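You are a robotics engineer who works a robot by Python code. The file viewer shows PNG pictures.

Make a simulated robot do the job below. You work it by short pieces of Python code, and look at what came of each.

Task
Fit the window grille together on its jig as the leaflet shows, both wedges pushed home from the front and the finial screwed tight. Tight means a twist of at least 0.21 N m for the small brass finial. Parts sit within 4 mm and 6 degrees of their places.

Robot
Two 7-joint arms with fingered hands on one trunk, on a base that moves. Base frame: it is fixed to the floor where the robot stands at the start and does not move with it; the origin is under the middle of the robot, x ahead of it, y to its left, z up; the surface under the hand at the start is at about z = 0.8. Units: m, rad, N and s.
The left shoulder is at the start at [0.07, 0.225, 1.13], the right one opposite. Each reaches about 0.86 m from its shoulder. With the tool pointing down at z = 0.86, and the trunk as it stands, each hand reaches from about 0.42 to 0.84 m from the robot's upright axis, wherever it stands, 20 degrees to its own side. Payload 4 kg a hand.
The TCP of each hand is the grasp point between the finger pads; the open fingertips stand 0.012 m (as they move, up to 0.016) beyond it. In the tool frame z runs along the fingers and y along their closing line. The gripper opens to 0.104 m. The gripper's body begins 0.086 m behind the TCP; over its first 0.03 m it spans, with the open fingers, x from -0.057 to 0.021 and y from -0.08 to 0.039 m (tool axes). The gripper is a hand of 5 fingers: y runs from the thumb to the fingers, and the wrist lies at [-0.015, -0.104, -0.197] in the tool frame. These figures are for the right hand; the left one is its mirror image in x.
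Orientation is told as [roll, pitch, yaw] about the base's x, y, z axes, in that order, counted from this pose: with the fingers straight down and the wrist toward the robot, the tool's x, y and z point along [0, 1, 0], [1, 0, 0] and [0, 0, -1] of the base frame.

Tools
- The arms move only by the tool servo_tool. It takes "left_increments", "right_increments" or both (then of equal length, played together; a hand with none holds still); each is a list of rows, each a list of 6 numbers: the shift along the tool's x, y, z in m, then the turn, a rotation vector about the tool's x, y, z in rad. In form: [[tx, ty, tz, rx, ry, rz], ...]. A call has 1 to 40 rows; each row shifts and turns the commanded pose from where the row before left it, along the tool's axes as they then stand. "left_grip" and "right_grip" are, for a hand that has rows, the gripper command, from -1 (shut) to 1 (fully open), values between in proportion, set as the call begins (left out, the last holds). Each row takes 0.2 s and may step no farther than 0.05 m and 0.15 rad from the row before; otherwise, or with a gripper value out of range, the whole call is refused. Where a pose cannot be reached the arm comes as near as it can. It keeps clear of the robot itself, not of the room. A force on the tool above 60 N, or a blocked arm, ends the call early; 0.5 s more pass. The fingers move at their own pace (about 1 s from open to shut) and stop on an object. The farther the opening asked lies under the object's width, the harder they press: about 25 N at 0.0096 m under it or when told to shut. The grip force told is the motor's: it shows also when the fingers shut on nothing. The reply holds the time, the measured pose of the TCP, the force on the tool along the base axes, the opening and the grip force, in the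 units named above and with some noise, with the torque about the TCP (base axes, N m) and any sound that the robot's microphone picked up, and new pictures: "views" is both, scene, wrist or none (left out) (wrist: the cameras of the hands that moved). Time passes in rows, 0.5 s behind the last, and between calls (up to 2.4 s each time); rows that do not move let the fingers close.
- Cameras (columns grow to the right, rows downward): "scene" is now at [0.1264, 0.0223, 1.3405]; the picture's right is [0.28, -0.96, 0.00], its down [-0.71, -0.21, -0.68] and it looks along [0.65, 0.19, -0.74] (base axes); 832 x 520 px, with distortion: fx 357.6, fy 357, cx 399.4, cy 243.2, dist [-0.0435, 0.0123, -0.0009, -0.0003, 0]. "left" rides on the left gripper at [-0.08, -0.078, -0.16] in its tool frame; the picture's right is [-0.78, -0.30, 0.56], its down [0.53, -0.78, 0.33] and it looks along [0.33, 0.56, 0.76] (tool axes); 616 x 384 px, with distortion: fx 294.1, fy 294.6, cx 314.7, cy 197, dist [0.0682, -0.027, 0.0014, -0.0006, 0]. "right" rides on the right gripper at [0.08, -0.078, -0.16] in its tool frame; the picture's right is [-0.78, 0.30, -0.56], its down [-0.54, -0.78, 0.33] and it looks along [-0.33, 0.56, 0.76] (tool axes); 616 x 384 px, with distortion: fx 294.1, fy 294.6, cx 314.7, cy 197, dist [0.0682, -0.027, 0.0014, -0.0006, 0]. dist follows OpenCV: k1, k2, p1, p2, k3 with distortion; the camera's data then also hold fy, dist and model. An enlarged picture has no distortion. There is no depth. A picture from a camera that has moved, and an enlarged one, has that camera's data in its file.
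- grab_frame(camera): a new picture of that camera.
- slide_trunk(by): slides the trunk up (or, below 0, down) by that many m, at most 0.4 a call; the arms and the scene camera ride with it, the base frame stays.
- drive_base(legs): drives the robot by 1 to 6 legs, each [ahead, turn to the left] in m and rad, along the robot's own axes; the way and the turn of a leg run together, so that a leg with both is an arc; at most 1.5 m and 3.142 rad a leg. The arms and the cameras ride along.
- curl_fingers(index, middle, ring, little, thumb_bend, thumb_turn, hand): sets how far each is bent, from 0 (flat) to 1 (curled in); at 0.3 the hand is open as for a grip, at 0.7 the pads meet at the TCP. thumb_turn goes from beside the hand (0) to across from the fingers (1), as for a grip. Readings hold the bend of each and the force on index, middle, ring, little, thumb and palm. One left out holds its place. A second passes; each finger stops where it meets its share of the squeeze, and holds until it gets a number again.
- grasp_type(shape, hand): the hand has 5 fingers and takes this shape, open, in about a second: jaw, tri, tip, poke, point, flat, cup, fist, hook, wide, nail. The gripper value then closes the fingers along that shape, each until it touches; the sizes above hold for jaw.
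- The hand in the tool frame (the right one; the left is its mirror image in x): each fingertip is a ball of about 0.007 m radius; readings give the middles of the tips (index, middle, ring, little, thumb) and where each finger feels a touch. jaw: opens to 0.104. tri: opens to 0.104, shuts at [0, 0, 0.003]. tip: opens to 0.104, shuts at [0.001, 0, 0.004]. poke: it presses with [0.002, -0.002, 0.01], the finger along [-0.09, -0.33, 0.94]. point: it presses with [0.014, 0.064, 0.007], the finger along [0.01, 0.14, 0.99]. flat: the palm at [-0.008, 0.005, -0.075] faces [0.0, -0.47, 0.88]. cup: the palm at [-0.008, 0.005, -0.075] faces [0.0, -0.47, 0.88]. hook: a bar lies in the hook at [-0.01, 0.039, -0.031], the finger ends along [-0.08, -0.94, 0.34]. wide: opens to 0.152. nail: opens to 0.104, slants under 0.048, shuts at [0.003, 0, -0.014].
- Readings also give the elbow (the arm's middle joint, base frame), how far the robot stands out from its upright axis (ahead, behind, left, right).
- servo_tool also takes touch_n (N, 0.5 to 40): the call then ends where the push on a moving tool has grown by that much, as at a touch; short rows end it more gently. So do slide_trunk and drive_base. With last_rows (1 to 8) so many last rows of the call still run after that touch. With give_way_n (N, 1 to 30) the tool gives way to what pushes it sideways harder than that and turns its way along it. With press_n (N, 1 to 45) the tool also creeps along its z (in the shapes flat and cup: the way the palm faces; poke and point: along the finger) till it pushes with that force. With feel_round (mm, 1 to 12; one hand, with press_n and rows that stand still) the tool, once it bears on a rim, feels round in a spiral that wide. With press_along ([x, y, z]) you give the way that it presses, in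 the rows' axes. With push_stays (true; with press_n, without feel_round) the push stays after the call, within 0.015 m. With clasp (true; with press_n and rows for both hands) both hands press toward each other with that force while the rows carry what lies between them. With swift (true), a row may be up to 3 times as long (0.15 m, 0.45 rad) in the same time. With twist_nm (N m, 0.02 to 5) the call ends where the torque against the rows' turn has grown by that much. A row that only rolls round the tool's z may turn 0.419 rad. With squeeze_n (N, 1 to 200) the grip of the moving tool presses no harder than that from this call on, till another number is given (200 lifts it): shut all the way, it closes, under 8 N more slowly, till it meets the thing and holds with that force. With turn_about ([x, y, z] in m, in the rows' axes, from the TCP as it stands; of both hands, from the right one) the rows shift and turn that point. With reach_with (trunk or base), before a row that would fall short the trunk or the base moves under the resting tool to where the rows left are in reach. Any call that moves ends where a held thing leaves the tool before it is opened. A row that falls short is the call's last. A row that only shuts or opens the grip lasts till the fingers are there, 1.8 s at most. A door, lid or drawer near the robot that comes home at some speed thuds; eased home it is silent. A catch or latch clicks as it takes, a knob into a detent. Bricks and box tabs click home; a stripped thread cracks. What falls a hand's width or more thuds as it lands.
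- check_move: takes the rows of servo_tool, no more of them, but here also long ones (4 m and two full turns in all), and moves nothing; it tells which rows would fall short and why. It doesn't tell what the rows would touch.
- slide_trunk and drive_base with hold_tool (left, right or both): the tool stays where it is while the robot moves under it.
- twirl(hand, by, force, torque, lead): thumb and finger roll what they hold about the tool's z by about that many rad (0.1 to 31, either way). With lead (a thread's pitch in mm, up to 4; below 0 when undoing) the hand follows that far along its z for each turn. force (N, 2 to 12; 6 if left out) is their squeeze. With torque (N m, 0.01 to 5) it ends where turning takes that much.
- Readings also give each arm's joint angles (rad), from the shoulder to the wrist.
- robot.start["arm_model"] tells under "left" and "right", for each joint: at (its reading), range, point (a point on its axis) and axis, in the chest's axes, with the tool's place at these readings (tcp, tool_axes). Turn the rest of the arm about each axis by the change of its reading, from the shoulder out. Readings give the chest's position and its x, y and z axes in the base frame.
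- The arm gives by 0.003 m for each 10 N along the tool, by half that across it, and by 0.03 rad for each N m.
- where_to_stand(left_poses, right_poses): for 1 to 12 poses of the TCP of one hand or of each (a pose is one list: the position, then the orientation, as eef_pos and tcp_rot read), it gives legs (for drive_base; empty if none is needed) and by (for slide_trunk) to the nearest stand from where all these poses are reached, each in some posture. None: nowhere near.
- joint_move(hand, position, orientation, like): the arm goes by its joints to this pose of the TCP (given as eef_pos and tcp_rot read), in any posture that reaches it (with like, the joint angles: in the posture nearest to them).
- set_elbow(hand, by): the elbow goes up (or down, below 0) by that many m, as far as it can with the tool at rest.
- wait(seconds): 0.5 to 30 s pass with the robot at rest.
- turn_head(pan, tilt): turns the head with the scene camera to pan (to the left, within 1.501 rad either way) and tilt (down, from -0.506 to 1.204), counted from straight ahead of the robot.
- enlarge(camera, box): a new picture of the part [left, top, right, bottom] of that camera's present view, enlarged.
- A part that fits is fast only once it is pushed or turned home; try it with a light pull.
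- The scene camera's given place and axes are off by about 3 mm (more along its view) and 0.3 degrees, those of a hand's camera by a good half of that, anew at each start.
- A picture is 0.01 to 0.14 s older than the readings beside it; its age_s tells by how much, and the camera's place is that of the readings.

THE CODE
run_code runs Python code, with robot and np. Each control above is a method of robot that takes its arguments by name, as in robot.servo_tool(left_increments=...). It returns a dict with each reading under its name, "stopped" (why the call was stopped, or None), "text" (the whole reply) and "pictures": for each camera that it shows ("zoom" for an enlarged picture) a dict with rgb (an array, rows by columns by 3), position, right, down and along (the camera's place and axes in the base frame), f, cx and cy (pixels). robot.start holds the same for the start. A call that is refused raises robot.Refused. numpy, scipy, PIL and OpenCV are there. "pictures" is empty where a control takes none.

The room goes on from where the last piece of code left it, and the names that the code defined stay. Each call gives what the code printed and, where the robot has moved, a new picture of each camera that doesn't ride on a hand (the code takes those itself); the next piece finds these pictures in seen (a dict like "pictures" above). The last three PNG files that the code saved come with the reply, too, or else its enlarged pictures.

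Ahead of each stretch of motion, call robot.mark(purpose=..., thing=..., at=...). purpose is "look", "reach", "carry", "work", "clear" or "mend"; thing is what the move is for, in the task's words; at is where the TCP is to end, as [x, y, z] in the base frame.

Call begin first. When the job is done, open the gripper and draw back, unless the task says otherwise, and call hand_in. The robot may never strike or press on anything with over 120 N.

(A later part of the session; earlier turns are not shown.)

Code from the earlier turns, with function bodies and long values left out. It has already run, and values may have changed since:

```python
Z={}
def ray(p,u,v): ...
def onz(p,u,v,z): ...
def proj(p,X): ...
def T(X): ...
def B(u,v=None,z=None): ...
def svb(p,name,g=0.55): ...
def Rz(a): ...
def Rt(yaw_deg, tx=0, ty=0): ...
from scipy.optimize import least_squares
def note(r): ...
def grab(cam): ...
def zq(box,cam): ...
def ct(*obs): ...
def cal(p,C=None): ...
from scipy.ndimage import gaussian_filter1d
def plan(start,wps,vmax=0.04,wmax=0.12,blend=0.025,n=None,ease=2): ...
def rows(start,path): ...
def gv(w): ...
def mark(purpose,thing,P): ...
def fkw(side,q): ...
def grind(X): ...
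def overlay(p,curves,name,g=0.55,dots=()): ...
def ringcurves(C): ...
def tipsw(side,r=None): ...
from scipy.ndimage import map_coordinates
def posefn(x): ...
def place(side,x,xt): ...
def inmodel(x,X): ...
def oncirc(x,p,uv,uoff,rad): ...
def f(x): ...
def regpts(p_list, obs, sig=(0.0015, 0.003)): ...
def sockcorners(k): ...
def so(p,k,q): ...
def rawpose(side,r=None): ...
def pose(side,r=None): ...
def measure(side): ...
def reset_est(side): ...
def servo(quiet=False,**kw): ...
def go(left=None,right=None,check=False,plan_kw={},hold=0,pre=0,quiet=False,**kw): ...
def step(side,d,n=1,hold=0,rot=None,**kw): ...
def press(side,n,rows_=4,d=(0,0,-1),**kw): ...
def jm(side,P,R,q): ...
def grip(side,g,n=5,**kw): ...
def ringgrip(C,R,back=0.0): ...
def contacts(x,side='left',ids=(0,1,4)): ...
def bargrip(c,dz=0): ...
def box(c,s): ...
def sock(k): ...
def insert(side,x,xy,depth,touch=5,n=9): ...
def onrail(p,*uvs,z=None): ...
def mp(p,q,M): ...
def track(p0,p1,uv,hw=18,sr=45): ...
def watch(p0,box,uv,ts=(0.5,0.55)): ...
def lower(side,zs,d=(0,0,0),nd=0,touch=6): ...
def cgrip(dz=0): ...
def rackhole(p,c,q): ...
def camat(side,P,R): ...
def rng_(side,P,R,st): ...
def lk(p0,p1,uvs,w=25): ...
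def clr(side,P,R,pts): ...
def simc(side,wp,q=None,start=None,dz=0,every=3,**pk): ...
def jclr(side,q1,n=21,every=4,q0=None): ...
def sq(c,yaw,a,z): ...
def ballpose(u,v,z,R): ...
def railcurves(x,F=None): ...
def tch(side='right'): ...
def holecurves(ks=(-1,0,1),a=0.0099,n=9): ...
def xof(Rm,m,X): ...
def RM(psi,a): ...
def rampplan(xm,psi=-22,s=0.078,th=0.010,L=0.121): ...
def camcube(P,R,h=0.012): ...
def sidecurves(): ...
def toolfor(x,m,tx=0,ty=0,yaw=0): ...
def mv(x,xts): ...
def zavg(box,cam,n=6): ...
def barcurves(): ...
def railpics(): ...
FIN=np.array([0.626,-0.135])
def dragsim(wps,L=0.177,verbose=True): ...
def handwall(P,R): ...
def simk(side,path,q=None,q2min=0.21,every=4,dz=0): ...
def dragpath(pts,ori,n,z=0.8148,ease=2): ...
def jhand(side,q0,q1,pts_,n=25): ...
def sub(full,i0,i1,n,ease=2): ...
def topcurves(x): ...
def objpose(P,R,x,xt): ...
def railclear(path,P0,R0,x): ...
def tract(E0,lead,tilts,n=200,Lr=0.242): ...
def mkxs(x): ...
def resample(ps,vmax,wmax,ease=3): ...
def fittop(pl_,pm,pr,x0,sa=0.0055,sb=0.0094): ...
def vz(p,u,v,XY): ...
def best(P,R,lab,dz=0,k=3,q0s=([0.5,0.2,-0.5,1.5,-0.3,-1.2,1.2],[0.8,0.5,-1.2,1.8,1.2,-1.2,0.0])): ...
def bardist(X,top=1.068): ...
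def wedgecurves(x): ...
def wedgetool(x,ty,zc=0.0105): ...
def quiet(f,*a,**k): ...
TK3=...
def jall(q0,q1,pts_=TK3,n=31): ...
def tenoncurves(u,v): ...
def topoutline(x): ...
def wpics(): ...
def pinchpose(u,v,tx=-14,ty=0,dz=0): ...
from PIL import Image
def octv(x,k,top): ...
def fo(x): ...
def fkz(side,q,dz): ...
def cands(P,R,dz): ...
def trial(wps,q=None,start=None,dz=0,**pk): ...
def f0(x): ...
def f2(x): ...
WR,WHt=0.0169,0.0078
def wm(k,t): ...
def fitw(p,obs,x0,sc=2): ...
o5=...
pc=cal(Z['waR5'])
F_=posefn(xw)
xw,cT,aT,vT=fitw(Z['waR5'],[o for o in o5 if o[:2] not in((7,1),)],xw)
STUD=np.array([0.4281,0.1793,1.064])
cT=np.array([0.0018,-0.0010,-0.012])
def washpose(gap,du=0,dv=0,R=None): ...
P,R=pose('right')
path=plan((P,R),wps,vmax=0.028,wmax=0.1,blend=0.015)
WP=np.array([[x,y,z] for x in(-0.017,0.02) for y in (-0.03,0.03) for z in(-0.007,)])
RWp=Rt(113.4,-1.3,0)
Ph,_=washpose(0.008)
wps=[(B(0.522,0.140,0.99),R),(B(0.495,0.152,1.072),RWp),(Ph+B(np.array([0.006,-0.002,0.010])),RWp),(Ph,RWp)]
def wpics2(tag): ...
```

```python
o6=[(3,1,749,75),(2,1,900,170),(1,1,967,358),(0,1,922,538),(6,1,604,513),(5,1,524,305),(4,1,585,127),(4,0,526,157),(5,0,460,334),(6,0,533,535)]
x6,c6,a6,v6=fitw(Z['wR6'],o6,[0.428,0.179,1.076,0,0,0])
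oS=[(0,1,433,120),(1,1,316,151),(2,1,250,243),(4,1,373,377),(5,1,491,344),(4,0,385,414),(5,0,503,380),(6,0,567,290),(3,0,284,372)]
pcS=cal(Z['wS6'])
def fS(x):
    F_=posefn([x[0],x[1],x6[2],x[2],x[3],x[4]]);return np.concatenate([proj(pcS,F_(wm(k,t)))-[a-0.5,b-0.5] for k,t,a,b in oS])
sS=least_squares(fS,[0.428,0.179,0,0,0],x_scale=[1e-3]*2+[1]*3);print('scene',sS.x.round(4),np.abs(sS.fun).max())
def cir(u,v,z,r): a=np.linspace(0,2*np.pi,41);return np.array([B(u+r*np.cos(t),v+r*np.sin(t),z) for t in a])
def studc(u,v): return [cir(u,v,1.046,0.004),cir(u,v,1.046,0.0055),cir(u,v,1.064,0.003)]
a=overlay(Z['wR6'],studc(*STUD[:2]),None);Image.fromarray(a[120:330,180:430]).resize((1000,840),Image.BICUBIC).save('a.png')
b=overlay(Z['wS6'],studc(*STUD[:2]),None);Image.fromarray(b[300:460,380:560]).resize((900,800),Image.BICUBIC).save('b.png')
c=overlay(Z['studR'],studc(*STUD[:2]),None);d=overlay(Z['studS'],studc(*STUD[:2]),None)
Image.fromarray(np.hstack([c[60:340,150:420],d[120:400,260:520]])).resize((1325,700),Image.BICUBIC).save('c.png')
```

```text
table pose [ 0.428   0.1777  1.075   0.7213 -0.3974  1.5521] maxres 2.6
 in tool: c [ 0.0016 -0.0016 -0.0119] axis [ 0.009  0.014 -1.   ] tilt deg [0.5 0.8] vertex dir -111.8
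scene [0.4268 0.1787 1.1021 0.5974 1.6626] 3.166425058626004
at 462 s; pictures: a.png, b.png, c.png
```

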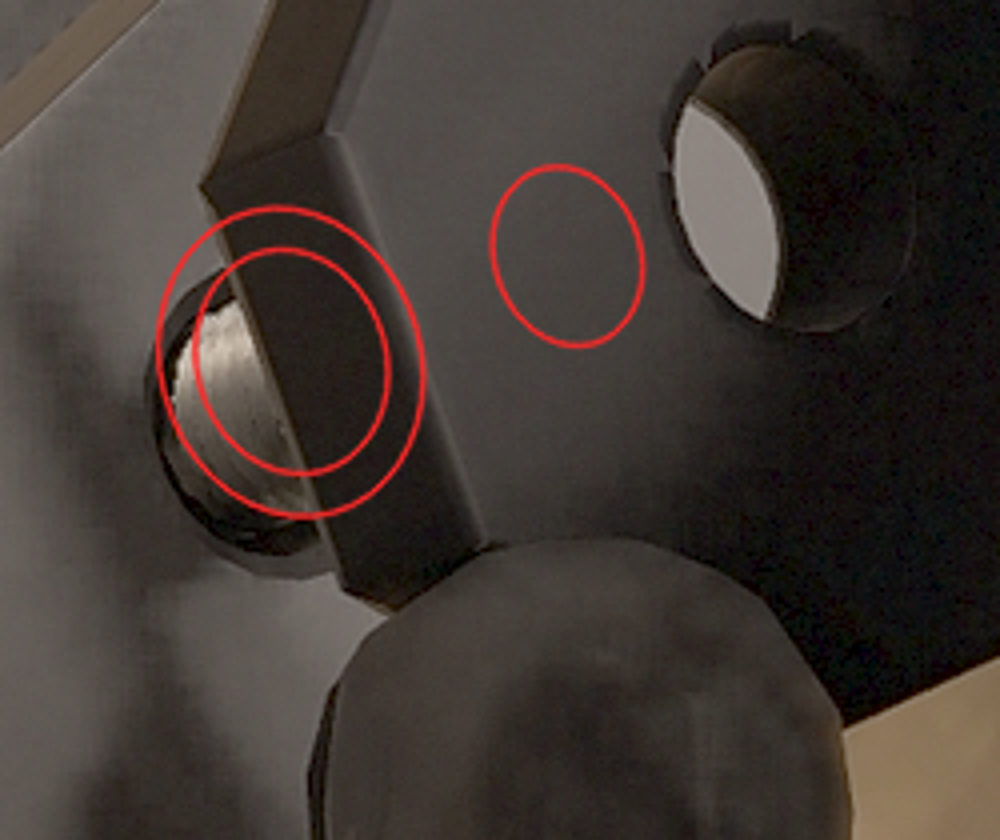

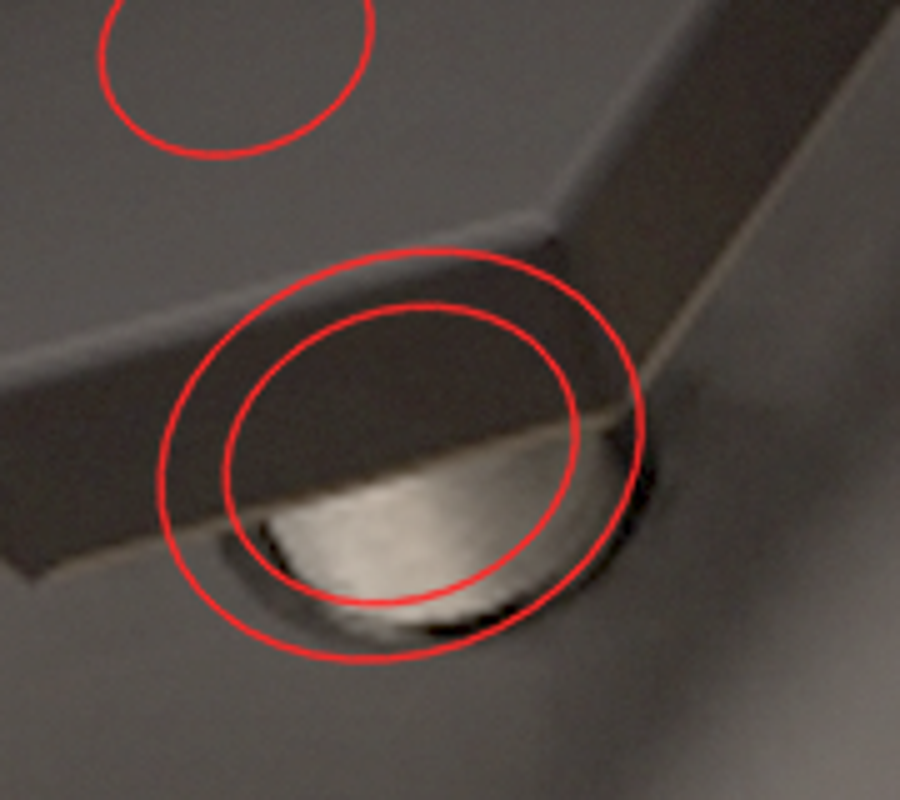

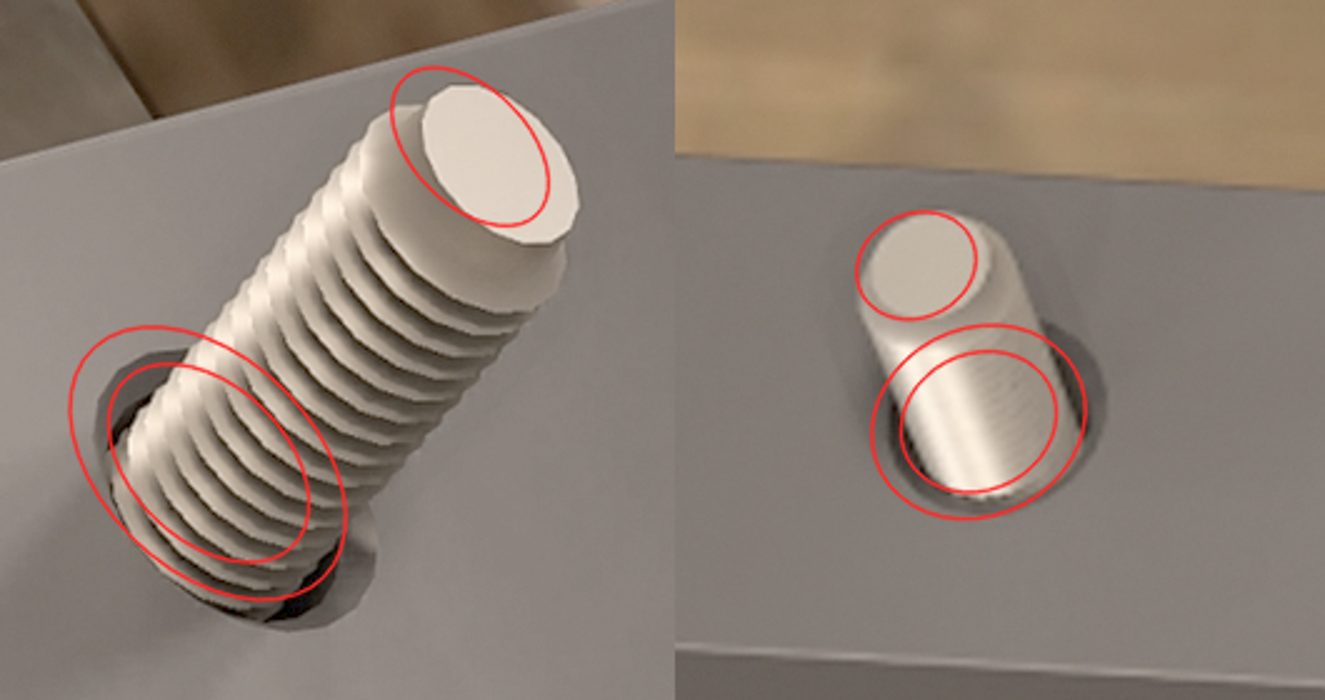

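```python
def fitcirc(p,pts,z,r=None):
    X=np.array([T(onz(cal(p),a-0.5,b-0.5,z))[:2] for a,b in pts])
    f=(lambda x:np.linalg.norm(X-x[:2],axis=1)-(x[2] if r is None else r))
    s=least_squares(f,list(X.mean(0))+[0.005],x_scale=1e-3);return s.x.round(4),np.abs(s.fun).max().round(5)
ptsR=[(180+a/4,120+b/4) for a,b in[(225,268),(170,312),(145,390),(160,470),(210,548),(280,578),(335,570)]]
ptsS=[(380+a/5,300+b/5) for a,b in[(220,535),(260,600),(330,642),(420,650),(520,618),(610,555),(657,480),(645,410)]]
for r_ in(None,0.0053):
    print('R',fitcirc(Z['wR6'],ptsR,1.046,r_),'washer',x6[:3].round(4))
    print('S',fitcirc(Z['wS6'],ptsS,1.046,r_),'washer',sS.x[:2].round(4))
pR0=[(150+a/2.5,60+b/2.5) for a,b in[(185,350),(130,362),(95,415),(107,480),(290,631),(350,605),(376,555),(365,510)]]
pS0=[(260+(a-675)/2.5,120+b/2.5) for a,b in[(1045,322),(1090,350),(1108,395),(1085,460),(1020,508),(940,508),(890,465),(885,400)]]
print('R0',fitcirc(Z['studR'],pR0,1.046),T(onz(cal(Z['studR']),350,125.5,1.064)))
print('S0',fitcirc(Z['studS'],pS0,1.046),T(onz(cal(Z['studS']),361,225.5,1.064)))
for k in('wR6','wS6','studR','studS'):
    o,d=ray(cal(Z[k]),Z[k]['rgb'].shape[1]/2,Z[k]['rgb'].shape[0]/2);print(k,(T(d)/-d[2]).round(2))
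```

```text
R (array([0.4293, 0.1776, 0.0057]), np.float64(0.00011)) washer [0.428  0.1777 1.075 ]
S (array([0.4279, 0.1785, 0.005 ]), np.float64(0.00021)) washer [0.4268 0.1787]
R (array([0.4292, 0.1772, 0.005 ]), np.float64(0.00035)) washer [0.428  0.1777 1.075 ]
S (array([0.4283, 0.1787, 0.005 ]), np.float64(0.00037)) washer [0.4268 0.1787]
R0 (array([0.4293, 0.1797, 0.0056]), np.float64(0.00018)) [0.429  0.1801 1.064 ]
S0 (array([0.4286, 0.1786, 0.0058]), np.float64(0.00016)) [0.4282 0.1787 1.064 ]
wR6 [ 0.26  0.65 -1.  ]
wS6 [ 0.62  0.35 -1.  ]
studR [-0.44  1.1  -1.  ]
studS [ 0.47  0.26 -1.  ]
at 462 s; pictures: none, as the robot has not moved
```

```python
P,R=pose('right')
R2=Rz(np.radians(-0.8))@R
d=B(np.array([0.0010,0.0,0]))
path=[(P+d*0.6+[0,0,-0.002],R2),(P+d+[0,0,-0.004],R2)]+[(P+d+[0,0,-z],R2) for z in np.arange(0.006,0.0161,0.002)]
r=servo(right_increments=rows((P,R),path),touch_n=2.5);tch()
wpics2('7')
```

```text
t 463.6 stopped None chest [0.0295, 0.0077, 1.3257]
  right T [0.4295 0.1813 1.0466] yaw,ru,rv [112.43  -0.06  -1.38] F [-0.  -0.8 -0.6] M [0.01 0.03 0.01] w 0.0261 gf 5.2 elb [ 0.489 -0.222  1.294]
    q [1.47, 0.412, -1.703, 1.761, 1.717, -0.794, -0.447] ff [6.1, 0.1, 0.0, 0.0, 6.4, 0.0]
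  > right joints allow a turn about the tool's z of: [2.967, -2.793]
    est right [0.4296 0.1808 1.0473]
   tips [[0.0016, 0.0195, -0.0138], [-0.0074, -0.0028, -0.0572], [-0.0247, -0.0051, -0.064], [0.0022, -0.022, -0.0151]] 
   touch [[-0.0004, 0.0148, -0.0123], None, None, None, [0.0013, -0.0157, -0.0131]]
at 464 s; pictures: scene, a.png, b.png, c.png
```

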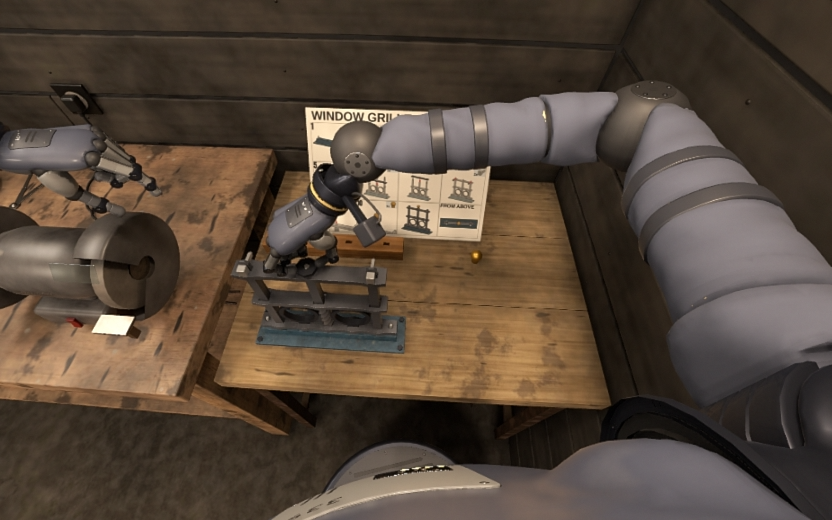

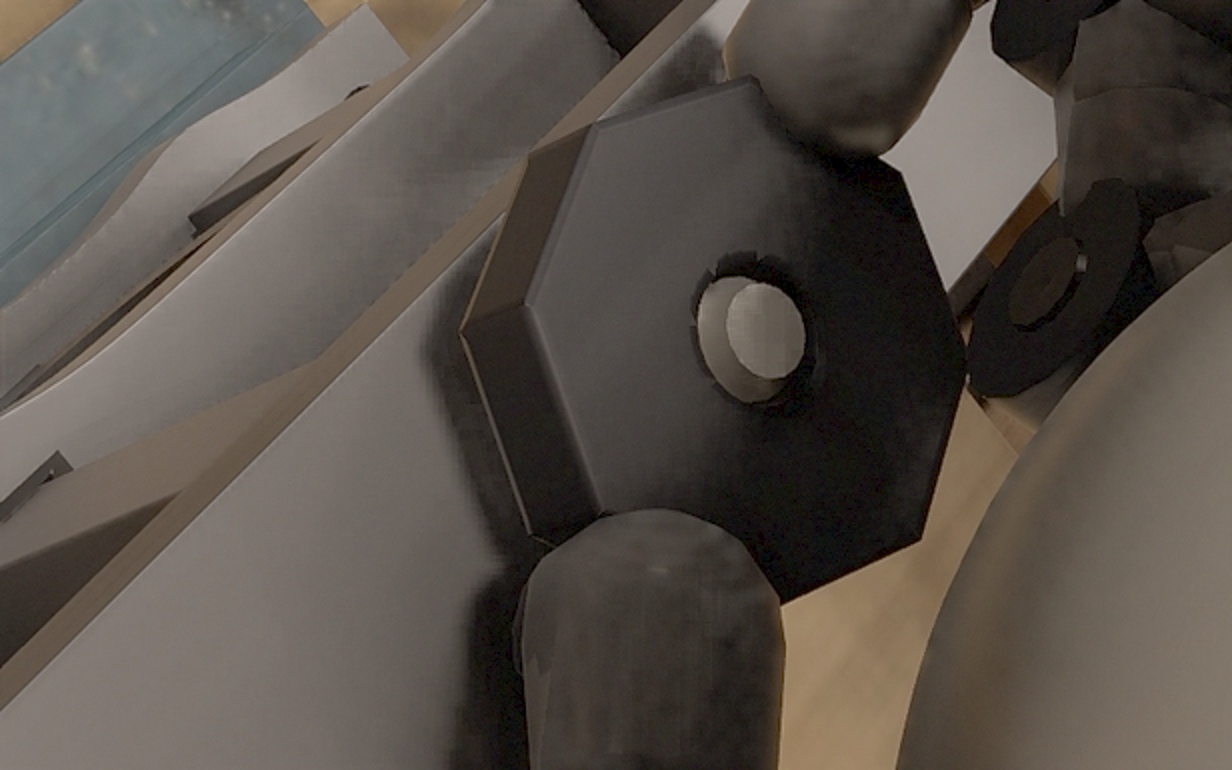

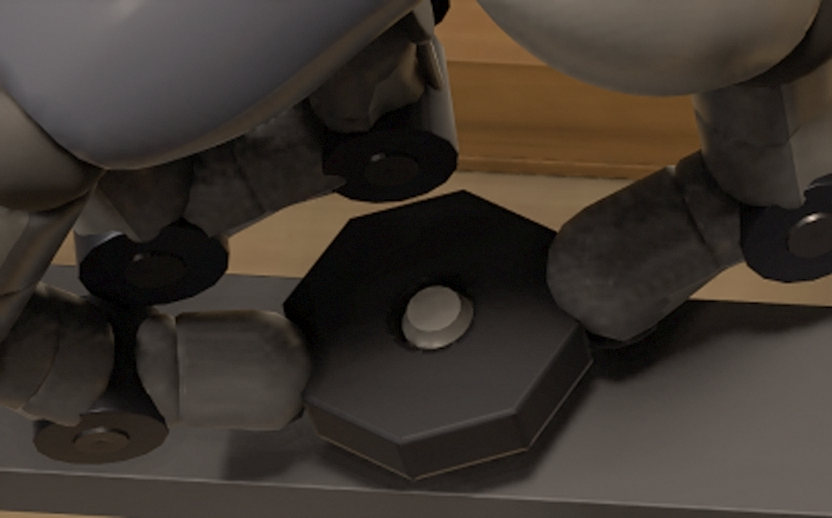

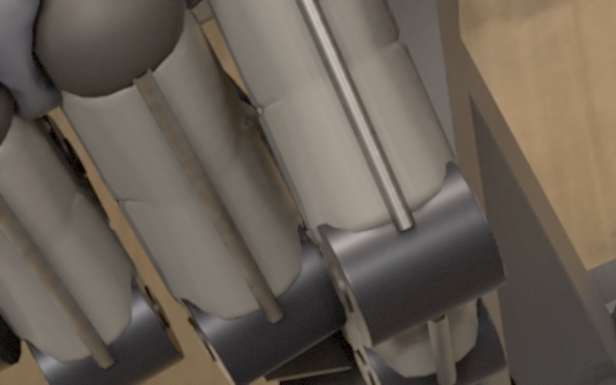

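```python
P,R=pose('right')
path=[(P+[0,0,-z],R) for z in (0.002,0.004,0.006,0.0075,0.0085,0.0093)]
r=servo(right_increments=rows((P,R),path),touch_n=2.5);tch()
wpics2('8')
```

```text
t 465.0 stopped None chest [0.029, 0.0087, 1.3278]
  right T [0.4287 0.1815 1.0394] yaw,ru,rv [112.32  -0.06  -1.38] F [ 0.2 -1.1  2.5] M [-0.05 -0.03  0.01] w 0.0262 gf 4.7 elb [ 0.487 -0.219  1.288]
    q [1.456, 0.408, -1.717, 1.754, 1.705, -0.777, -0.452] ff [6.1, 0.0, 0.1, 0.0, 9.2, 0.1]
  > right joints allow a turn about the tool's z of: [2.967, -2.793]
    est right [0.4292 0.1811 1.0385]
   tips [[0.0016, 0.0195, -0.0138], [-0.0074, -0.0028, -0.0572], [-0.0247, -0.0051, -0.064], [0.0022, -0.022, -0.0151]] 
   touch [[-0.0002, 0.0138, -0.0119], None, None, None, [0.0014, -0.0177, -0.0109]]
at 465 s; pictures: scene, a.png, b.png, c.png
```

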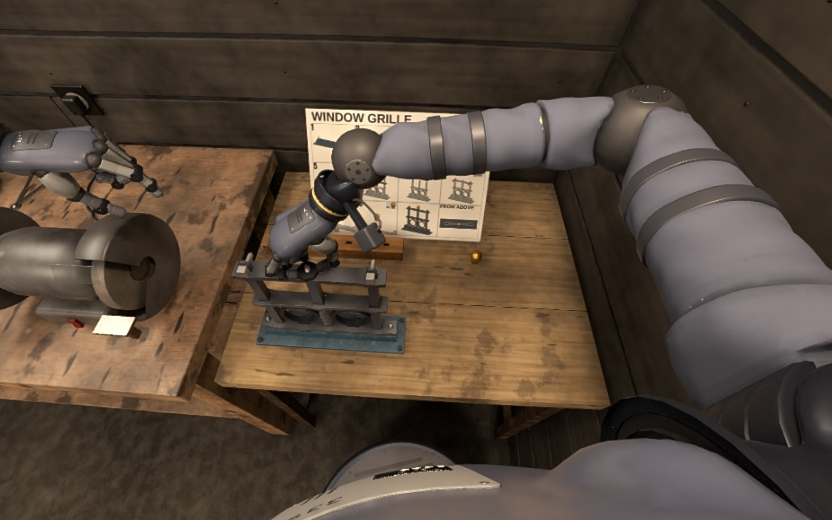

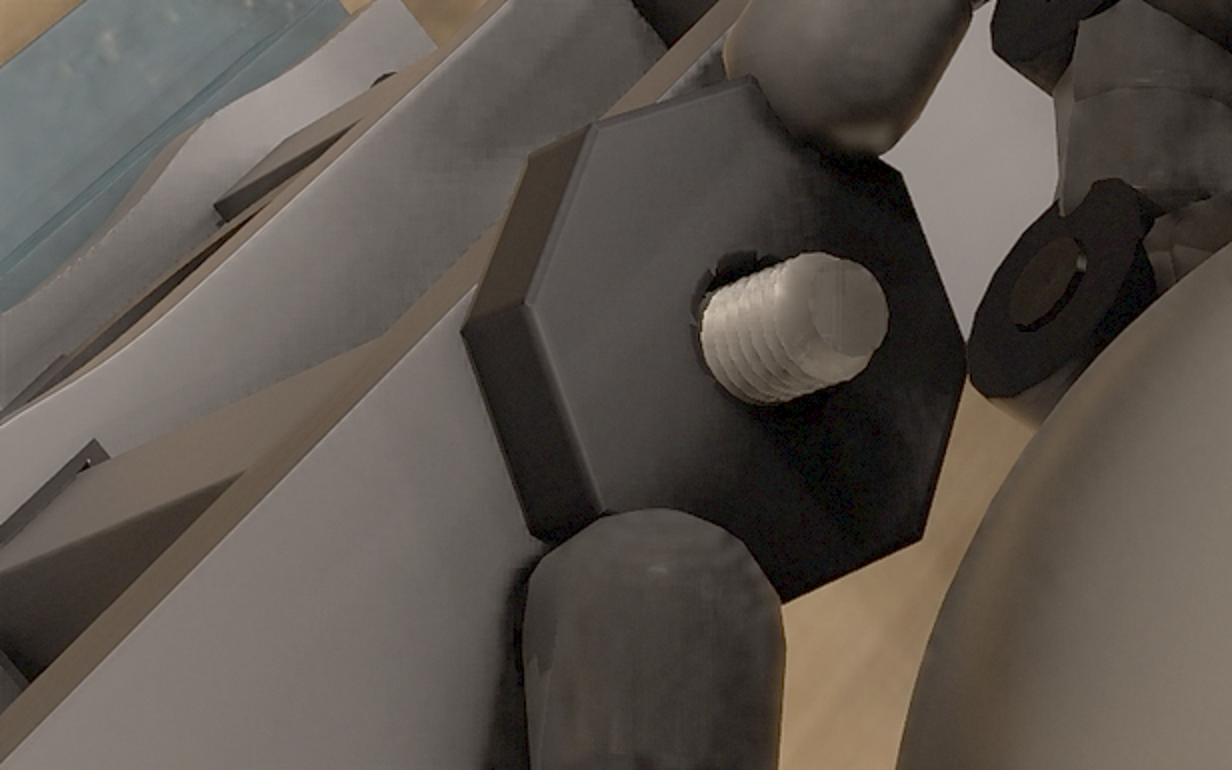

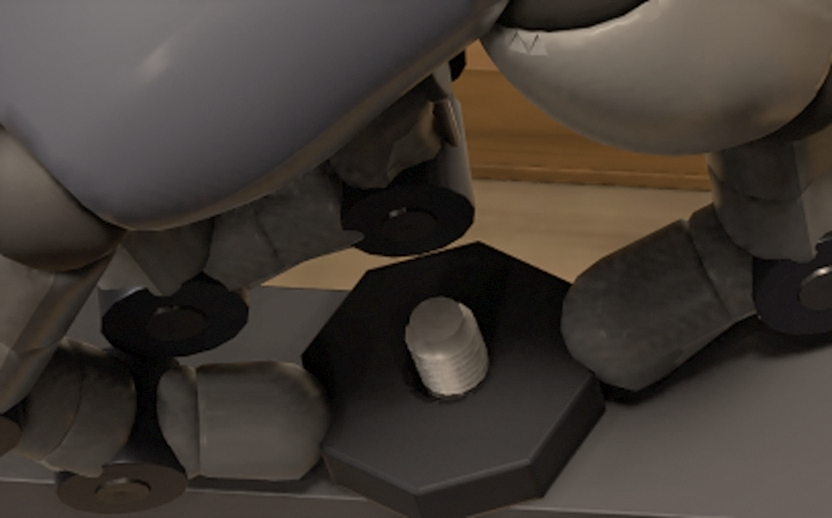

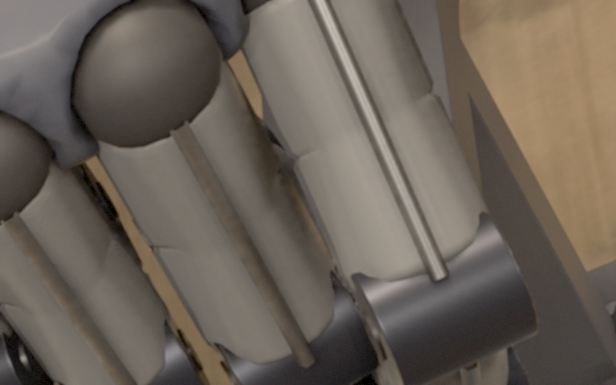

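```python
ps=grab('scene');u=proj(cal(ps),B(0.625,-0.1348,0.822));print(u)
Z['finS']=zq([int(u[0]-20),int(u[1]-13),int(u[0]+20),int(u[1]+13)],'scene');svb(Z['finS'],'a.png',0.7)
svb(Z['fin1'],'b.png',0.7);print(Z['fin1']['cam'],T(Z['fin1']['position']),FIN)
Z['lf10']=zq([355,200,405,240],'scene')
svb(Z['lfF'],'c.png',1)
```

```text
[475.6474 256.8343]
right [ 0.4828 -0.0805  0.9727] [ 0.626 -0.135]
at 465 s; pictures: a.png, b.png, c.png
```

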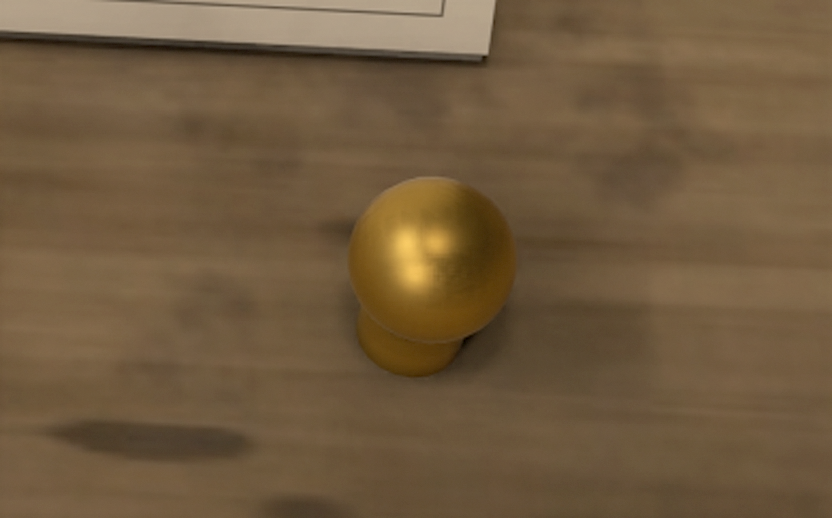

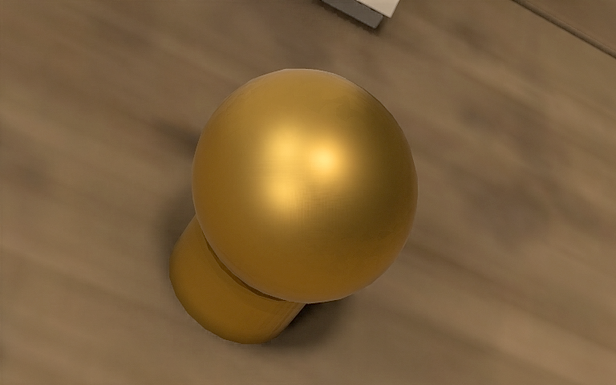

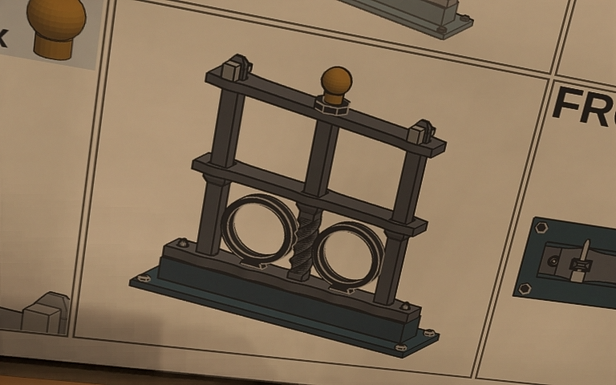

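```python
def ballfit(p,pts):
    D=np.array([ray(cal(p),a,b)[1] for a,b in pts]);o=ray(cal(p),*pts[0])[0]
    n=np.linalg.lstsq(D,np.ones(len(D)),rcond=None)[0];ca=1/np.linalg.norm(n);return o,n*ca,np.arccos(ca)
def goldedge(p,c,r,angs):
    im=p['rgb'].astype(float);s=(im[...,0]-im[...,2])/(im.sum(2)+10);out=[]
    for a in np.radians(angs):
        rr=np.arange(r*0.8,r*1.2,0.25);xs=c[0]+rr*np.cos(a);ys=c[1]+rr*np.sin(a)
        v=gaussian_filter1d(map_coordinates(s,[ys,xs],order=1),5);i=np.argmin(np.diff(v));out.append((xs[i],ys[i]))
    return out
e1=goldedge(Z['fin1'],(305,186),115,list(range(-190,81,15)));e2=goldedge(Z['finS'],(432,259),83,list(range(-200,51,15)))
o1,d1,a1=ballfit(Z['fin1'],e1);o2_,d2,a2=ballfit(Z['finS'],e2)
b1=fitcirc(Z['fin1'],[(169,268),(175,296),(195,324),(225,340),(260,344)],0.8012);b2=fitcirc(Z['finS'],[(357,330),(375,364),(415,377),(450,362)],0.8012);print(b1,b2)
for o,d,a,b in((o1,d1,a1,b1),(o2_,d2,a2,b2)):
    ot,dt=T(o),T(d);t=((b[0][:2]-ot[:2])@dt[:2])/(dt[:2]@dt[:2]);print((ot+t*dt).round(4),'r',round(t*np.sin(a),4))
for yaw in(45,60,75,90):
    oo=cands(B(0.625,-0.1348,0.87),Rt(yaw),0);oo=[x for x in oo if x[0]>0.9 and abs(x[2][2])<2];oo.sort(key=lambda x:x[2][2]);print(yaw)
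    for sc,m,q,e,d in oo[::max(1,len(oo)//4)]: print('   sc %.2f m %.2f'%(sc,m),q.round(2),e.round(2),np.round(d,3))
```

```text
(array([ 0.6269, -0.1363,  0.0086]), np.float64(0.00016)) (array([ 0.627 , -0.1345,  0.0086]), np.float64(4e-05))
[ 0.6269 -0.1364  0.8245] r 0.0137
[ 0.6269 -0.1347  0.8243] r 0.0136
45
   sc 1.14 m 0.67 [ 0.18  0.26  0.14  1.58  0.62 -1.27 -0.65] [ 0.26 -0.26  1.02] [0.181 0.238 0.235 0.034]
   sc 2.18 m 0.57 [ 0.2   0.16  0.25  1.58  0.55 -1.33 -0.75] [ 0.26 -0.23  1.01] [0.181 0.238 0.218 0.065]
   sc 2.21 m 0.44 [ 0.24  0.04  0.38  1.58  0.44 -1.39 -0.87] [ 0.26 -0.19  1.01] [0.181 0.238 0.193 0.105]
   sc 1.55 m 0.31 [ 0.3  -0.09  0.54  1.58  0.32 -1.45 -1.02] [ 0.26 -0.14  1.02] [0.181 0.238 0.16  0.113]
   sc 1.14 m 0.23 [ 0.36 -0.17  0.64  1.58  0.23 -1.48 -1.12] [ 0.27 -0.12  1.03] [0.181 0.238 0.136 0.113]
60
   sc 1.04 m 0.64 [ 0.24  0.29  0.15  1.48  0.76 -1.37 -0.94] [ 0.28 -0.26  1.03] [0.212 0.242 0.243 0.031]
   sc 2.49 m 0.54 [ 0.28  0.15  0.31  1.48  0.62 -1.47 -1.05] [ 0.28 -0.22  1.02] [0.212 0.242 0.214 0.075]
   sc 2.12 m 0.42 [ 0.33  0.02  0.47  1.48  0.47 -1.55 -1.18] [ 0.28 -0.18  1.02] [0.212 0.242 0.18  0.1  ]
   sc 1.53 m 0.31 [ 0.4  -0.1   0.63  1.48  0.32 -1.6  -1.32] [ 0.29 -0.14  1.03] [0.212 0.242 0.145 0.1  ]
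   sc 1.03 m 0.21 [ 0.49 -0.2   0.8   1.48  0.17 -1.64 -1.45] [ 0.31 -0.1   1.05] [0.212 0.242 0.108 0.1  ]
75
   sc 1.01 m 0.52 [ 0.32  0.32  0.13  1.36  0.86 -1.49 -1.19] [ 0.3  -0.26  1.04] [0.243 0.245 0.244 0.03 ]
   sc 2.04 m 0.41 [ 0.36  0.17  0.32  1.36  0.67 -1.6  -1.31] [ 0.3  -0.22  1.03] [0.243 0.245 0.21  0.075]
   sc 1.55 m 0.31 [ 0.43  0.01  0.54  1.36  0.44 -1.7  -1.46] [ 0.31 -0.17  1.04] [0.243 0.245 0.162 0.093]
   sc 1.25 m 0.25 [ 0.54 -0.13  0.79  1.36  0.18 -1.76 -1.65] [ 0.33 -0.12  1.05] [0.243 0.245 0.111 0.093]
   sc 0.93 m 0.19 [ 0.65 -0.22  0.98  1.36 -0.01 -1.77 -1.8 ] [ 0.34 -0.09  1.08] [0.243 0.245 0.078 0.093]
90
   sc 0.99 m 0.41 [ 0.42  0.35  0.08  1.22  0.93 -1.6  -1.43] [ 0.33 -0.26  1.05] [0.272 0.246 0.244 0.03 ]
   sc 1.71 m 0.34 [ 0.43  0.26  0.2   1.22  0.8  -1.67 -1.48] [ 0.33 -0.24  1.05] [0.272 0.246 0.223 0.054]
   sc 1.36 m 0.27 [ 0.46  0.17  0.34  1.22  0.65 -1.73 -1.56] [ 0.33 -0.21  1.05] [0.272 0.246 0.198 0.083]
   sc 1.05 m 0.21 [ 0.5   0.07  0.5   1.22  0.47 -1.8  -1.66] [ 0.34 -0.18  1.05] [0.272 0.246 0.165 0.093]
at 465 s; pictures: none, as the robot has not moved
```

```python
FINP=np.array([0.6269,-0.1355,0.8244])
P,R=pose('right')
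TKn=np.vstack([[[0,0.035,0.0],[0,-0.035,0.0],[0,0.06,-0.02],[0,-0.06,-0.02]],TK3[3:]])
for S in (B(0.445,0.178,1.085),B(0.47,0.17,1.085)):
    path,qs=trial([(P+[0,0,0.03],R),(S,R)],vmax=0.03,blend=0.008)
    for yaw,q3 in((30,0.35),(45,0.38),(60,0.45)):
        Pf=B(FINP[0],FINP[1],0.885);oo=cands(Pf,Rt(yaw),0);oo=[x for x in oo if abs(x[2][2])<2]
        sc,m,qf,e,d=min(oo,key=lambda x:abs(x[2][2]-q3)+abs(x[2][4]-0.4)*0.1)
        print(yaw,qf.round(2),jall(qs,qf,TKn));jhand('right',qs,qf,TKn)
jclr('right',qf,q0=qs,every=2)
```

```text
min cam,wrist,fore,wall,margin,handwall [0.131 0.039 0.139 0.069 0.741 0.526] n 4 q [ 1.52  0.43 -1.65  1.74  1.8  -0.86 -0.49]
30 [ 0.2  -0.01  0.36  1.69  0.28 -1.34 -0.6 ] [0.131 0.08  0.132 0.069 0.031 0.885 0.442]
hand: bars, leaflet, wall [0.031 0.052 0.172]
45 [ 0.25  0.03  0.39  1.61  0.43 -1.44 -0.86] [0.15  0.08  0.145 0.069 0.031 0.885 0.445]
hand: bars, leaflet, wall [0.031 0.055 0.169]
60 [ 0.33  0.05  0.44  1.51  0.5  -1.57 -1.14] [0.165 0.08  0.152 0.069 0.031 0.885 0.445]
hand: bars, leaflet, wall [0.031 0.056 0.171]
 min cam,wrist,fore,wall,margin,handwall [0.131 0.039 0.138 0.062 0.743 0.518] n 5 q [ 1.51  0.45 -1.63  1.68  1.85 -0.9  -0.59]
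30 [ 0.2  -0.01  0.36  1.69  0.28 -1.34 -0.6 ] [0.13  0.09  0.133 0.062 0.035 0.885 0.467]
hand: bars, leaflet, wall [0.035 0.052 0.172]
45 [ 0.25  0.03  0.39  1.61  0.43 -1.44 -0.86] [0.15  0.09  0.146 0.062 0.035 0.885 0.469]
hand: bars, leaflet, wall [0.035 0.055 0.169]
60 [ 0.33  0.05  0.44  1.51  0.5  -1.57 -1.14] [0.164 0.09  0.154 0.062 0.035 0.885 0.47 ]
hand: bars, leaflet, wall [0.035 0.056 0.171]
   [0.47  0.17  1.085] cam 0.164 wrist 0.090 fore 0.187 wall 0.062 z [-0.01  0.02 -1.  ]
   [0.476 0.201 1.111] cam 0.171 wrist 0.112 fore 0.193 wall 0.075 z [ 0.07  0.14 -0.99]
   [0.494 0.221 1.138] cam 0.178 wrist 0.138 fore 0.192 wall 0.085 z [ 0.14  0.25 -0.96]
   [0.522 0.228 1.16 ] cam 0.183 wrist 0.164 fore 0.186 wall 0.093 z [ 0.21  0.33 -0.92]
   [0.56  0.219 1.173] cam 0.184 wrist 0.187 fore 0.177 wall 0.100 z [ 0.27  0.38 -0.89]
   [0.603 0.193 1.17 ] cam 0.181 wrist 0.206 fore 0.167 wall 0.105 z [ 0.33  0.38 -0.86]
   [0.645 0.15  1.148] cam 0.177 wrist 0.213 fore 0.158 wall 0.109 z [ 0.36  0.34 -0.87]
   [0.676 0.091 1.105] cam 0.175 wrist 0.215 fore 0.154 wall 0.111 z [ 0.35  0.27 -0.9 ]
   [0.689 0.021 1.042] cam 0.176 wrist 0.212 fore 0.157 wall 0.112 z [ 0.29  0.18 -0.94]
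   [ 0.674 -0.058  0.966] cam 0.186 wrist 0.222 fore 0.167 wall 0.112 z [ 0.18  0.08 -0.98]
   [ 0.626 -0.138  0.885] cam 0.215 wrist 0.245 fore 0.184 wall 0.099 z [ 0.  0. -1.]
 min [0.164 0.09  0.154 0.062]
at 465 s; pictures: none, as the robot has not moved
```

```python
S=B(0.46,0.170,1.08)
path,qs=trial([(P+[0,0,0.03],R),(S,R)],vmax=0.03,blend=0.008)
def bulge(q0,q1):
    a=fkw('right',q0)[0];b=fkw('right',q1)[0];d=(b-a)/np.linalg.norm(b-a);o=[];L=0;pp=a
    for f in np.linspace(0,1,21):
        p=fkw('right',q0+(q1-q0)*f)[0];x=p-a;o.append(np.linalg.norm(x-d*(x@d)));L+=np.linalg.norm(p-pp);pp=p
    return round(max(o),3),round(L,3)
res=[]
for mid in ((0.54,0.04,1.0),(0.56,-0.02,0.97),(0.53,0.08,1.03)):
  for yaw in (60,80):
    Pm=B(*mid);oo=[x for x in cands(Pm,Rt(yaw),0) if abs(x[2][2])<2 and x[0]>0.9]
    for q2t in (0.05,0.2):
        c_=[x for x in oo if x[2][2]>-0.8]
        if not c_: continue
        sc,m,qm,e,d=min(c_,key=lambda x:abs(x[2][1]-q2t))
        print(mid,yaw,qm.round(2),jall(qs,qm,TKn),bulge(qs,qm))
        _=trial([(B(FINP[0]-0.004,FINP[1]+0.008,0.885),Rt(45)),(B(*FINP),Rt(45))],q=qm,start=(Pm,Rt(yaw)),vmax=0.03)
```

```text
min cam,wrist,fore,wall,margin,handwall [0.13  0.038 0.137 0.062 0.743 0.518] n 5 q [ 1.5   0.45 -1.65  1.71  1.83 -0.88 -0.55]
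(0.54, 0.04, 1.0) 60 [ 0.3   0.05 -0.15  1.96  0.45 -1.67 -0.42] [0.099 0.077 0.111 0.062 0.025 1.    0.429] (np.float64(0.049), np.float64(0.337))
 min cam,wrist,fore,wall,margin,handwall [0.096 0.081 0.135 0.023 0.392 0.172] n 12 q [ 0.17  0.3   0.07  1.44  0.67 -1.11 -0.69]
(0.54, 0.04, 1.0) 60 [ 0.34  0.22 -0.28  1.96  0.56 -1.59 -0.27] [0.099 0.074 0.124 0.062 0.023 1.    0.436] (np.float64(0.03), np.float64(0.273))
 min cam,wrist,fore,wall,margin,handwall [0.096 0.081 0.141 0.001 0.437 0.172] n 12 q [ 0.17  0.36 -0.01  1.44  0.72 -1.07 -0.62]
(0.54, 0.04, 1.0) 80 [ 0.37  0.06 -0.1   1.84  0.64 -1.77 -0.74] [0.122 0.08  0.119 0.062 0.026 1.    0.439] (np.float64(0.055), np.float64(0.326))
 min cam,wrist,fore,wall,margin,handwall [0.121 0.087 0.134 0.051 0.27  0.172] n 12 q [ 0.18  0.21  0.17  1.44  0.6  -1.17 -0.77]
(0.54, 0.04, 1.0) 80 [ 0.4   0.21 -0.24  1.84  0.78 -1.66 -0.61] [0.122 0.079 0.133 0.062 0.026 1.    0.443] (np.float64(0.036), np.float64(0.268))
 min cam,wrist,fore,wall,margin,handwall [0.121 0.087 0.148 0.022 0.357 0.172] n 12 q [ 0.17  0.29  0.07  1.44  0.67 -1.12 -0.69]
(0.56, -0.02, 0.97) 60 [ 0.24  0.05  0.05  1.91  0.49 -1.66 -0.64] [0.117 0.08  0.125 0.062 0.026 0.97  0.438] (np.float64(0.077), np.float64(0.433))
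 min cam,wrist,fore,wall,margin,handwall [0.122 0.122 0.169 0.04  0.433 0.172] n 10 q [ 0.18  0.24  0.13  1.44  0.63 -1.15 -0.74]
(0.56, -0.02, 0.97) 60 [ 0.24  0.22 -0.08  1.91  0.61 -1.57 -0.49] [0.114 0.079 0.135 0.06  0.026 0.97  0.442] (np.float64(0.053), np.float64(0.364))
 min cam,wrist,fore,wall,margin,handwall [0.122 0.122 0.172 0.031 0.455 0.172] n 10 q [ 0.17  0.27  0.1   1.44  0.65 -1.13 -0.71]
(0.56, -0.02, 0.97) 80 [ 0.33  0.07  0.08  1.78  0.65 -1.79 -0.94] [0.142 0.081 0.134 0.062 0.026 0.97  0.448] (np.float64(0.084), np.float64(0.415))
 min cam,wrist,fore,wall,margin,handwall [0.154 0.126 0.165 0.051 0.269 0.172] n 10 q [ 0.18  0.21  0.17  1.44  0.61 -1.17 -0.77]
(0.56, -0.02, 0.97) 80 [ 0.33  0.22 -0.06  1.78  0.8  -1.68 -0.82] [0.136 0.081 0.146 0.062 0.026 0.97  0.45 ] (np.float64(0.06), np.float64(0.353))
 min cam,wrist,fore,wall,margin,handwall [0.154 0.126 0.179 0.049 0.342 0.172] n 10 q [ 0.18  0.21  0.17  1.44  0.61 -1.17 -0.77]
(0.53, 0.08, 1.03) 60 [ 0.39  0.05 -0.29  1.97  0.43 -1.7  -0.26] [0.113 0.075 0.106 0.062 0.022 1.03  0.428] (np.float64(0.039), np.float64(0.275))
 min cam,wrist,fore,wall,margin,handwall [0.095 0.078 0.114 0.019 0.326 0.172] n 14 q [ 0.17  0.31  0.05  1.44  0.68 -1.11 -0.68]
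(0.53, 0.08, 1.03) 60 [ 0.44  0.19 -0.41  1.97  0.54 -1.63 -0.13] [0.113 0.072 0.12  0.062 0.021 1.03  0.434] (np.float64(0.023), np.float64(0.222))
 min cam,wrist,fore,wall,margin,handwall [ 0.095  0.078  0.125 -0.017  0.392  0.172] n 14 q [ 0.17  0.43 -0.09  1.44  0.76 -1.02 -0.57]
(0.53, 0.08, 1.03) 80 [ 0.46  0.06 -0.24  1.86  0.66 -1.77 -0.58] [0.124 0.079 0.113 0.062 0.026 1.03  0.436] (np.float64(0.044), np.float64(0.265))
 min cam,wrist,fore,wall,margin,handwall [0.115 0.085 0.116 0.044 0.251 0.172] n 14 q [ 0.18  0.23  0.15  1.44  0.62 -1.16 -0.75]
(0.53, 0.08, 1.03) 80 [ 0.5   0.21 -0.37  1.86  0.79 -1.66 -0.45] [0.124 0.078 0.129 0.062 0.026 1.03  0.441] (np.float64(0.027), np.float64(0.212))
 min cam,wrist,fore,wall,margin,handwall [ 0.115  0.085  0.136 -0.003  0.362  0.172] n 14 q [ 0.17  0.38 -0.03  1.44  0.73 -1.06 -0.61]
at 465 s; pictures: none, as the robot has not moved
```

```python
S=B(0.47,0.168,1.085)
mark('clear','washer',S)
r=go(right=[(P+[0,0,0.03],R),(S,R)],plan_kw=dict(vmax=0.025,blend=0.008),pre=2,right_grip=gv(0.044));tch()
qs=np.array(r['right_joint angles'])
Pm=B(0.56,-0.02,0.97);Rm=Rt(80)
oo=[x for x in cands(Pm,Rm,0) if -0.8<x[2][2]<2 and x[0]>0.9];qm=min(oo,key=lambda x:abs(x[2][1]-0.13))[2]
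print(qm.round(2),jall(qs,qm,TKn),bulge(qs,qm))
Z['wdoneS']=zq([280,250,336,285],'scene');svb(Z['wdoneS'],'a.png',0.7)
pr=grab('right');u=proj(cal(pr),B(0.4285,0.179,1.055));print(u)
Z['wdoneR']=zq([int(u[0]-36),int(u[1]-24),int(u[0]+36),int(u[1]+24)],'right');svb(Z['wdoneR'],'b.png',0.6)
```

```text
t 467.8 stopped None chest [0.0279, 0.0087, 1.3234]
  right T [0.4688 0.1684 1.0851] yaw,ru,rv [112.43  -0.06  -1.49] F [-0.4  0.8 -0.5] M [ 0.03 -0.04  0.  ] w 0.0435 gf 0.1 elb [ 0.486 -0.234  1.308]
    q [1.52, 0.456, -1.637, 1.688, 1.864, -0.897, -0.583] ff [0.0, 0.0, 0.0, 0.0, 0.0, 0.0]
  > right joints allow a turn about the tool's z of: [3.142, -2.618]
    est right [0.4695 0.1682 1.0851]
   tips [[0.0019, 0.0292, -0.0144], [-0.008, -0.0038, -0.0471], [-0.0252, -0.0074, -0.056], [0.001, -0.03, -0.0152]] 
   touch None
[ 0.34  0.14  0.01  1.79  0.73 -1.75 -0.88] [0.14  0.089 0.142 0.061 0.033 0.97  0.455] (np.float64(0.064), np.float64(0.373))
[259.6152 210.452 ]
at 468 s; pictures: scene, a.png, b.png
```

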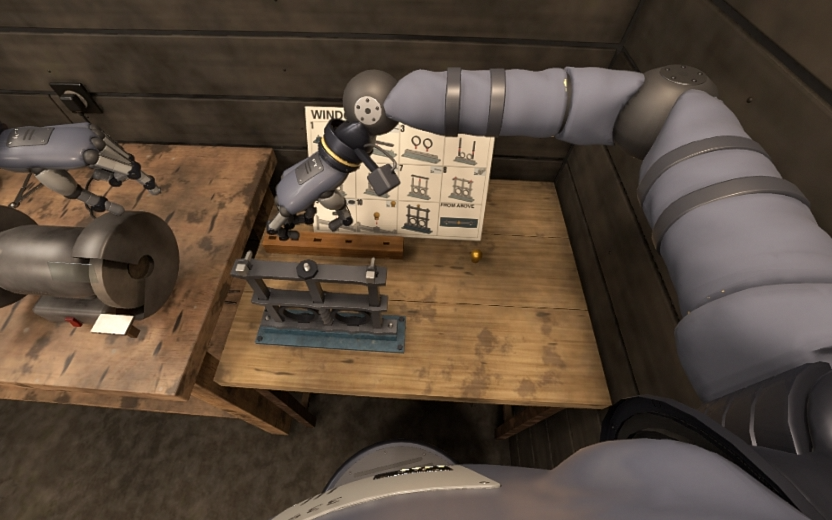

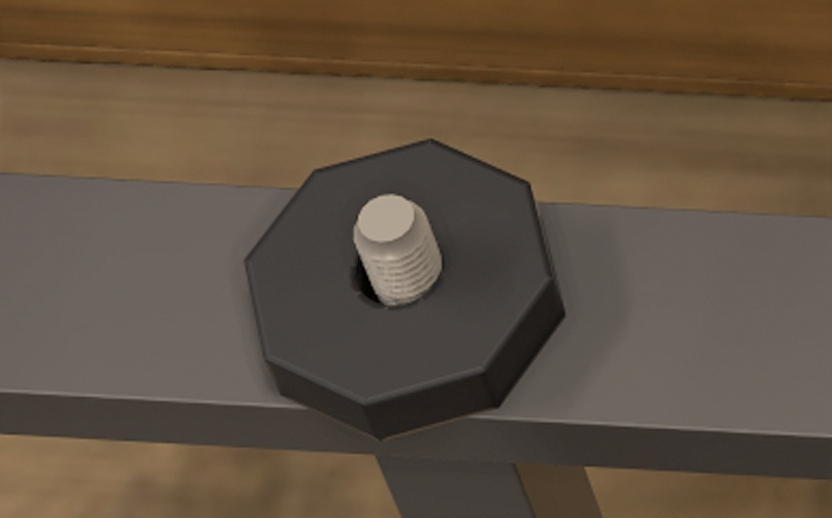

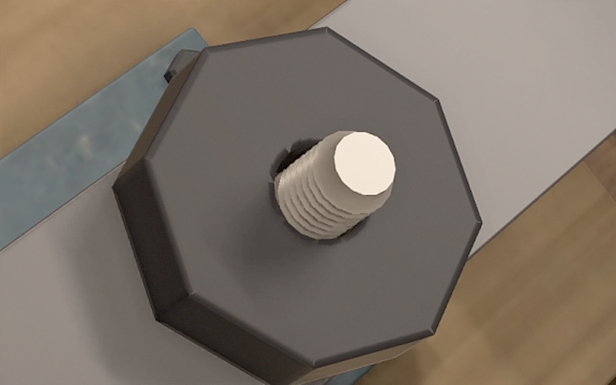

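```python
oW=[(0,1,431,139),(1,1,315,171),(2,1,245,262),(3,1,265,358),(4,1,365,402),(5,1,484,372),(6,1,553,278),(7,1,530,182),(3,0,279,395),(4,0,380,439),(5,0,497,406),(6,0,565,314)]
pcS=cal(Z['wdoneS'])
def fS(x):
    F_=posefn([x[0],x[1],1.0499,x[2],x[3],x[4]]);return np.concatenate([proj(pcS,F_(wm(k,t)))-[a-0.5,b-0.5] for k,t,a,b in oW])
sS=least_squares(fS,[0.428,0.179,0,0,0],x_scale=[1e-3]*2+[1]*3);print('washer',sS.x.round(4),np.abs(sS.fun).max())
print('stud top',ct((Z['wdoneS'],386,218),(Z['wdoneR'],364.5,162.5)))
mark('reach','finial',B(*FINP))
r=jm('right',Pm,Rm,qm)
r=note(robot.grasp_type(shape='tip',hand='right'));tch()
RF=Rt(45);PC=np.array([0.0,-0.001,0.0035])
Pf=B(*FINP)-RF@PC
wps=[(Pf+B(np.array([-0.008,0.012,0.065])),RF),(Pf+[0,0,0.03],RF)]
path,qq=trial(wps,vmax=0.03,blend=0.012)
```

```text
washer [0.4281 0.1793 0.1269 0.2239 0.1416] 2.046960668647671
stud top (array([0.4282, 0.1788, 1.0647]), array([0.58, 0.58]))
t 471.0 stopped None chest [0.029, 0.0093, 1.3247]
  right T [ 0.5603 -0.0194  0.9697] yaw,ru,rv [79.95  0.11  0.11] F [-0.3  0.7  0. ] M [ 0.01  0.01 -0.01] w 0.0435 gf 0.1 elb [ 0.302 -0.232  1.028]
    q [0.337, 0.237, -0.08, 1.787, 0.812, -1.677, -0.798] ff [0.0, 0.1, 0.0, 0.0, 0.0, 0.0]
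   tips [[0.0003, 0.0582, 0.0013], [-0.008, -0.0038, -0.0471], [-0.0252, -0.0074, -0.056], [0.001, -0.0577, 0.002]] 
   touch None
 min cam,wrist,fore,wall,margin,handwall [0.153 0.126 0.18  0.042 0.347 0.172] n 9 q [ 0.19  0.24  0.15  1.55  0.61 -1.25 -0.69]
at 472 s; pictures: scene
```

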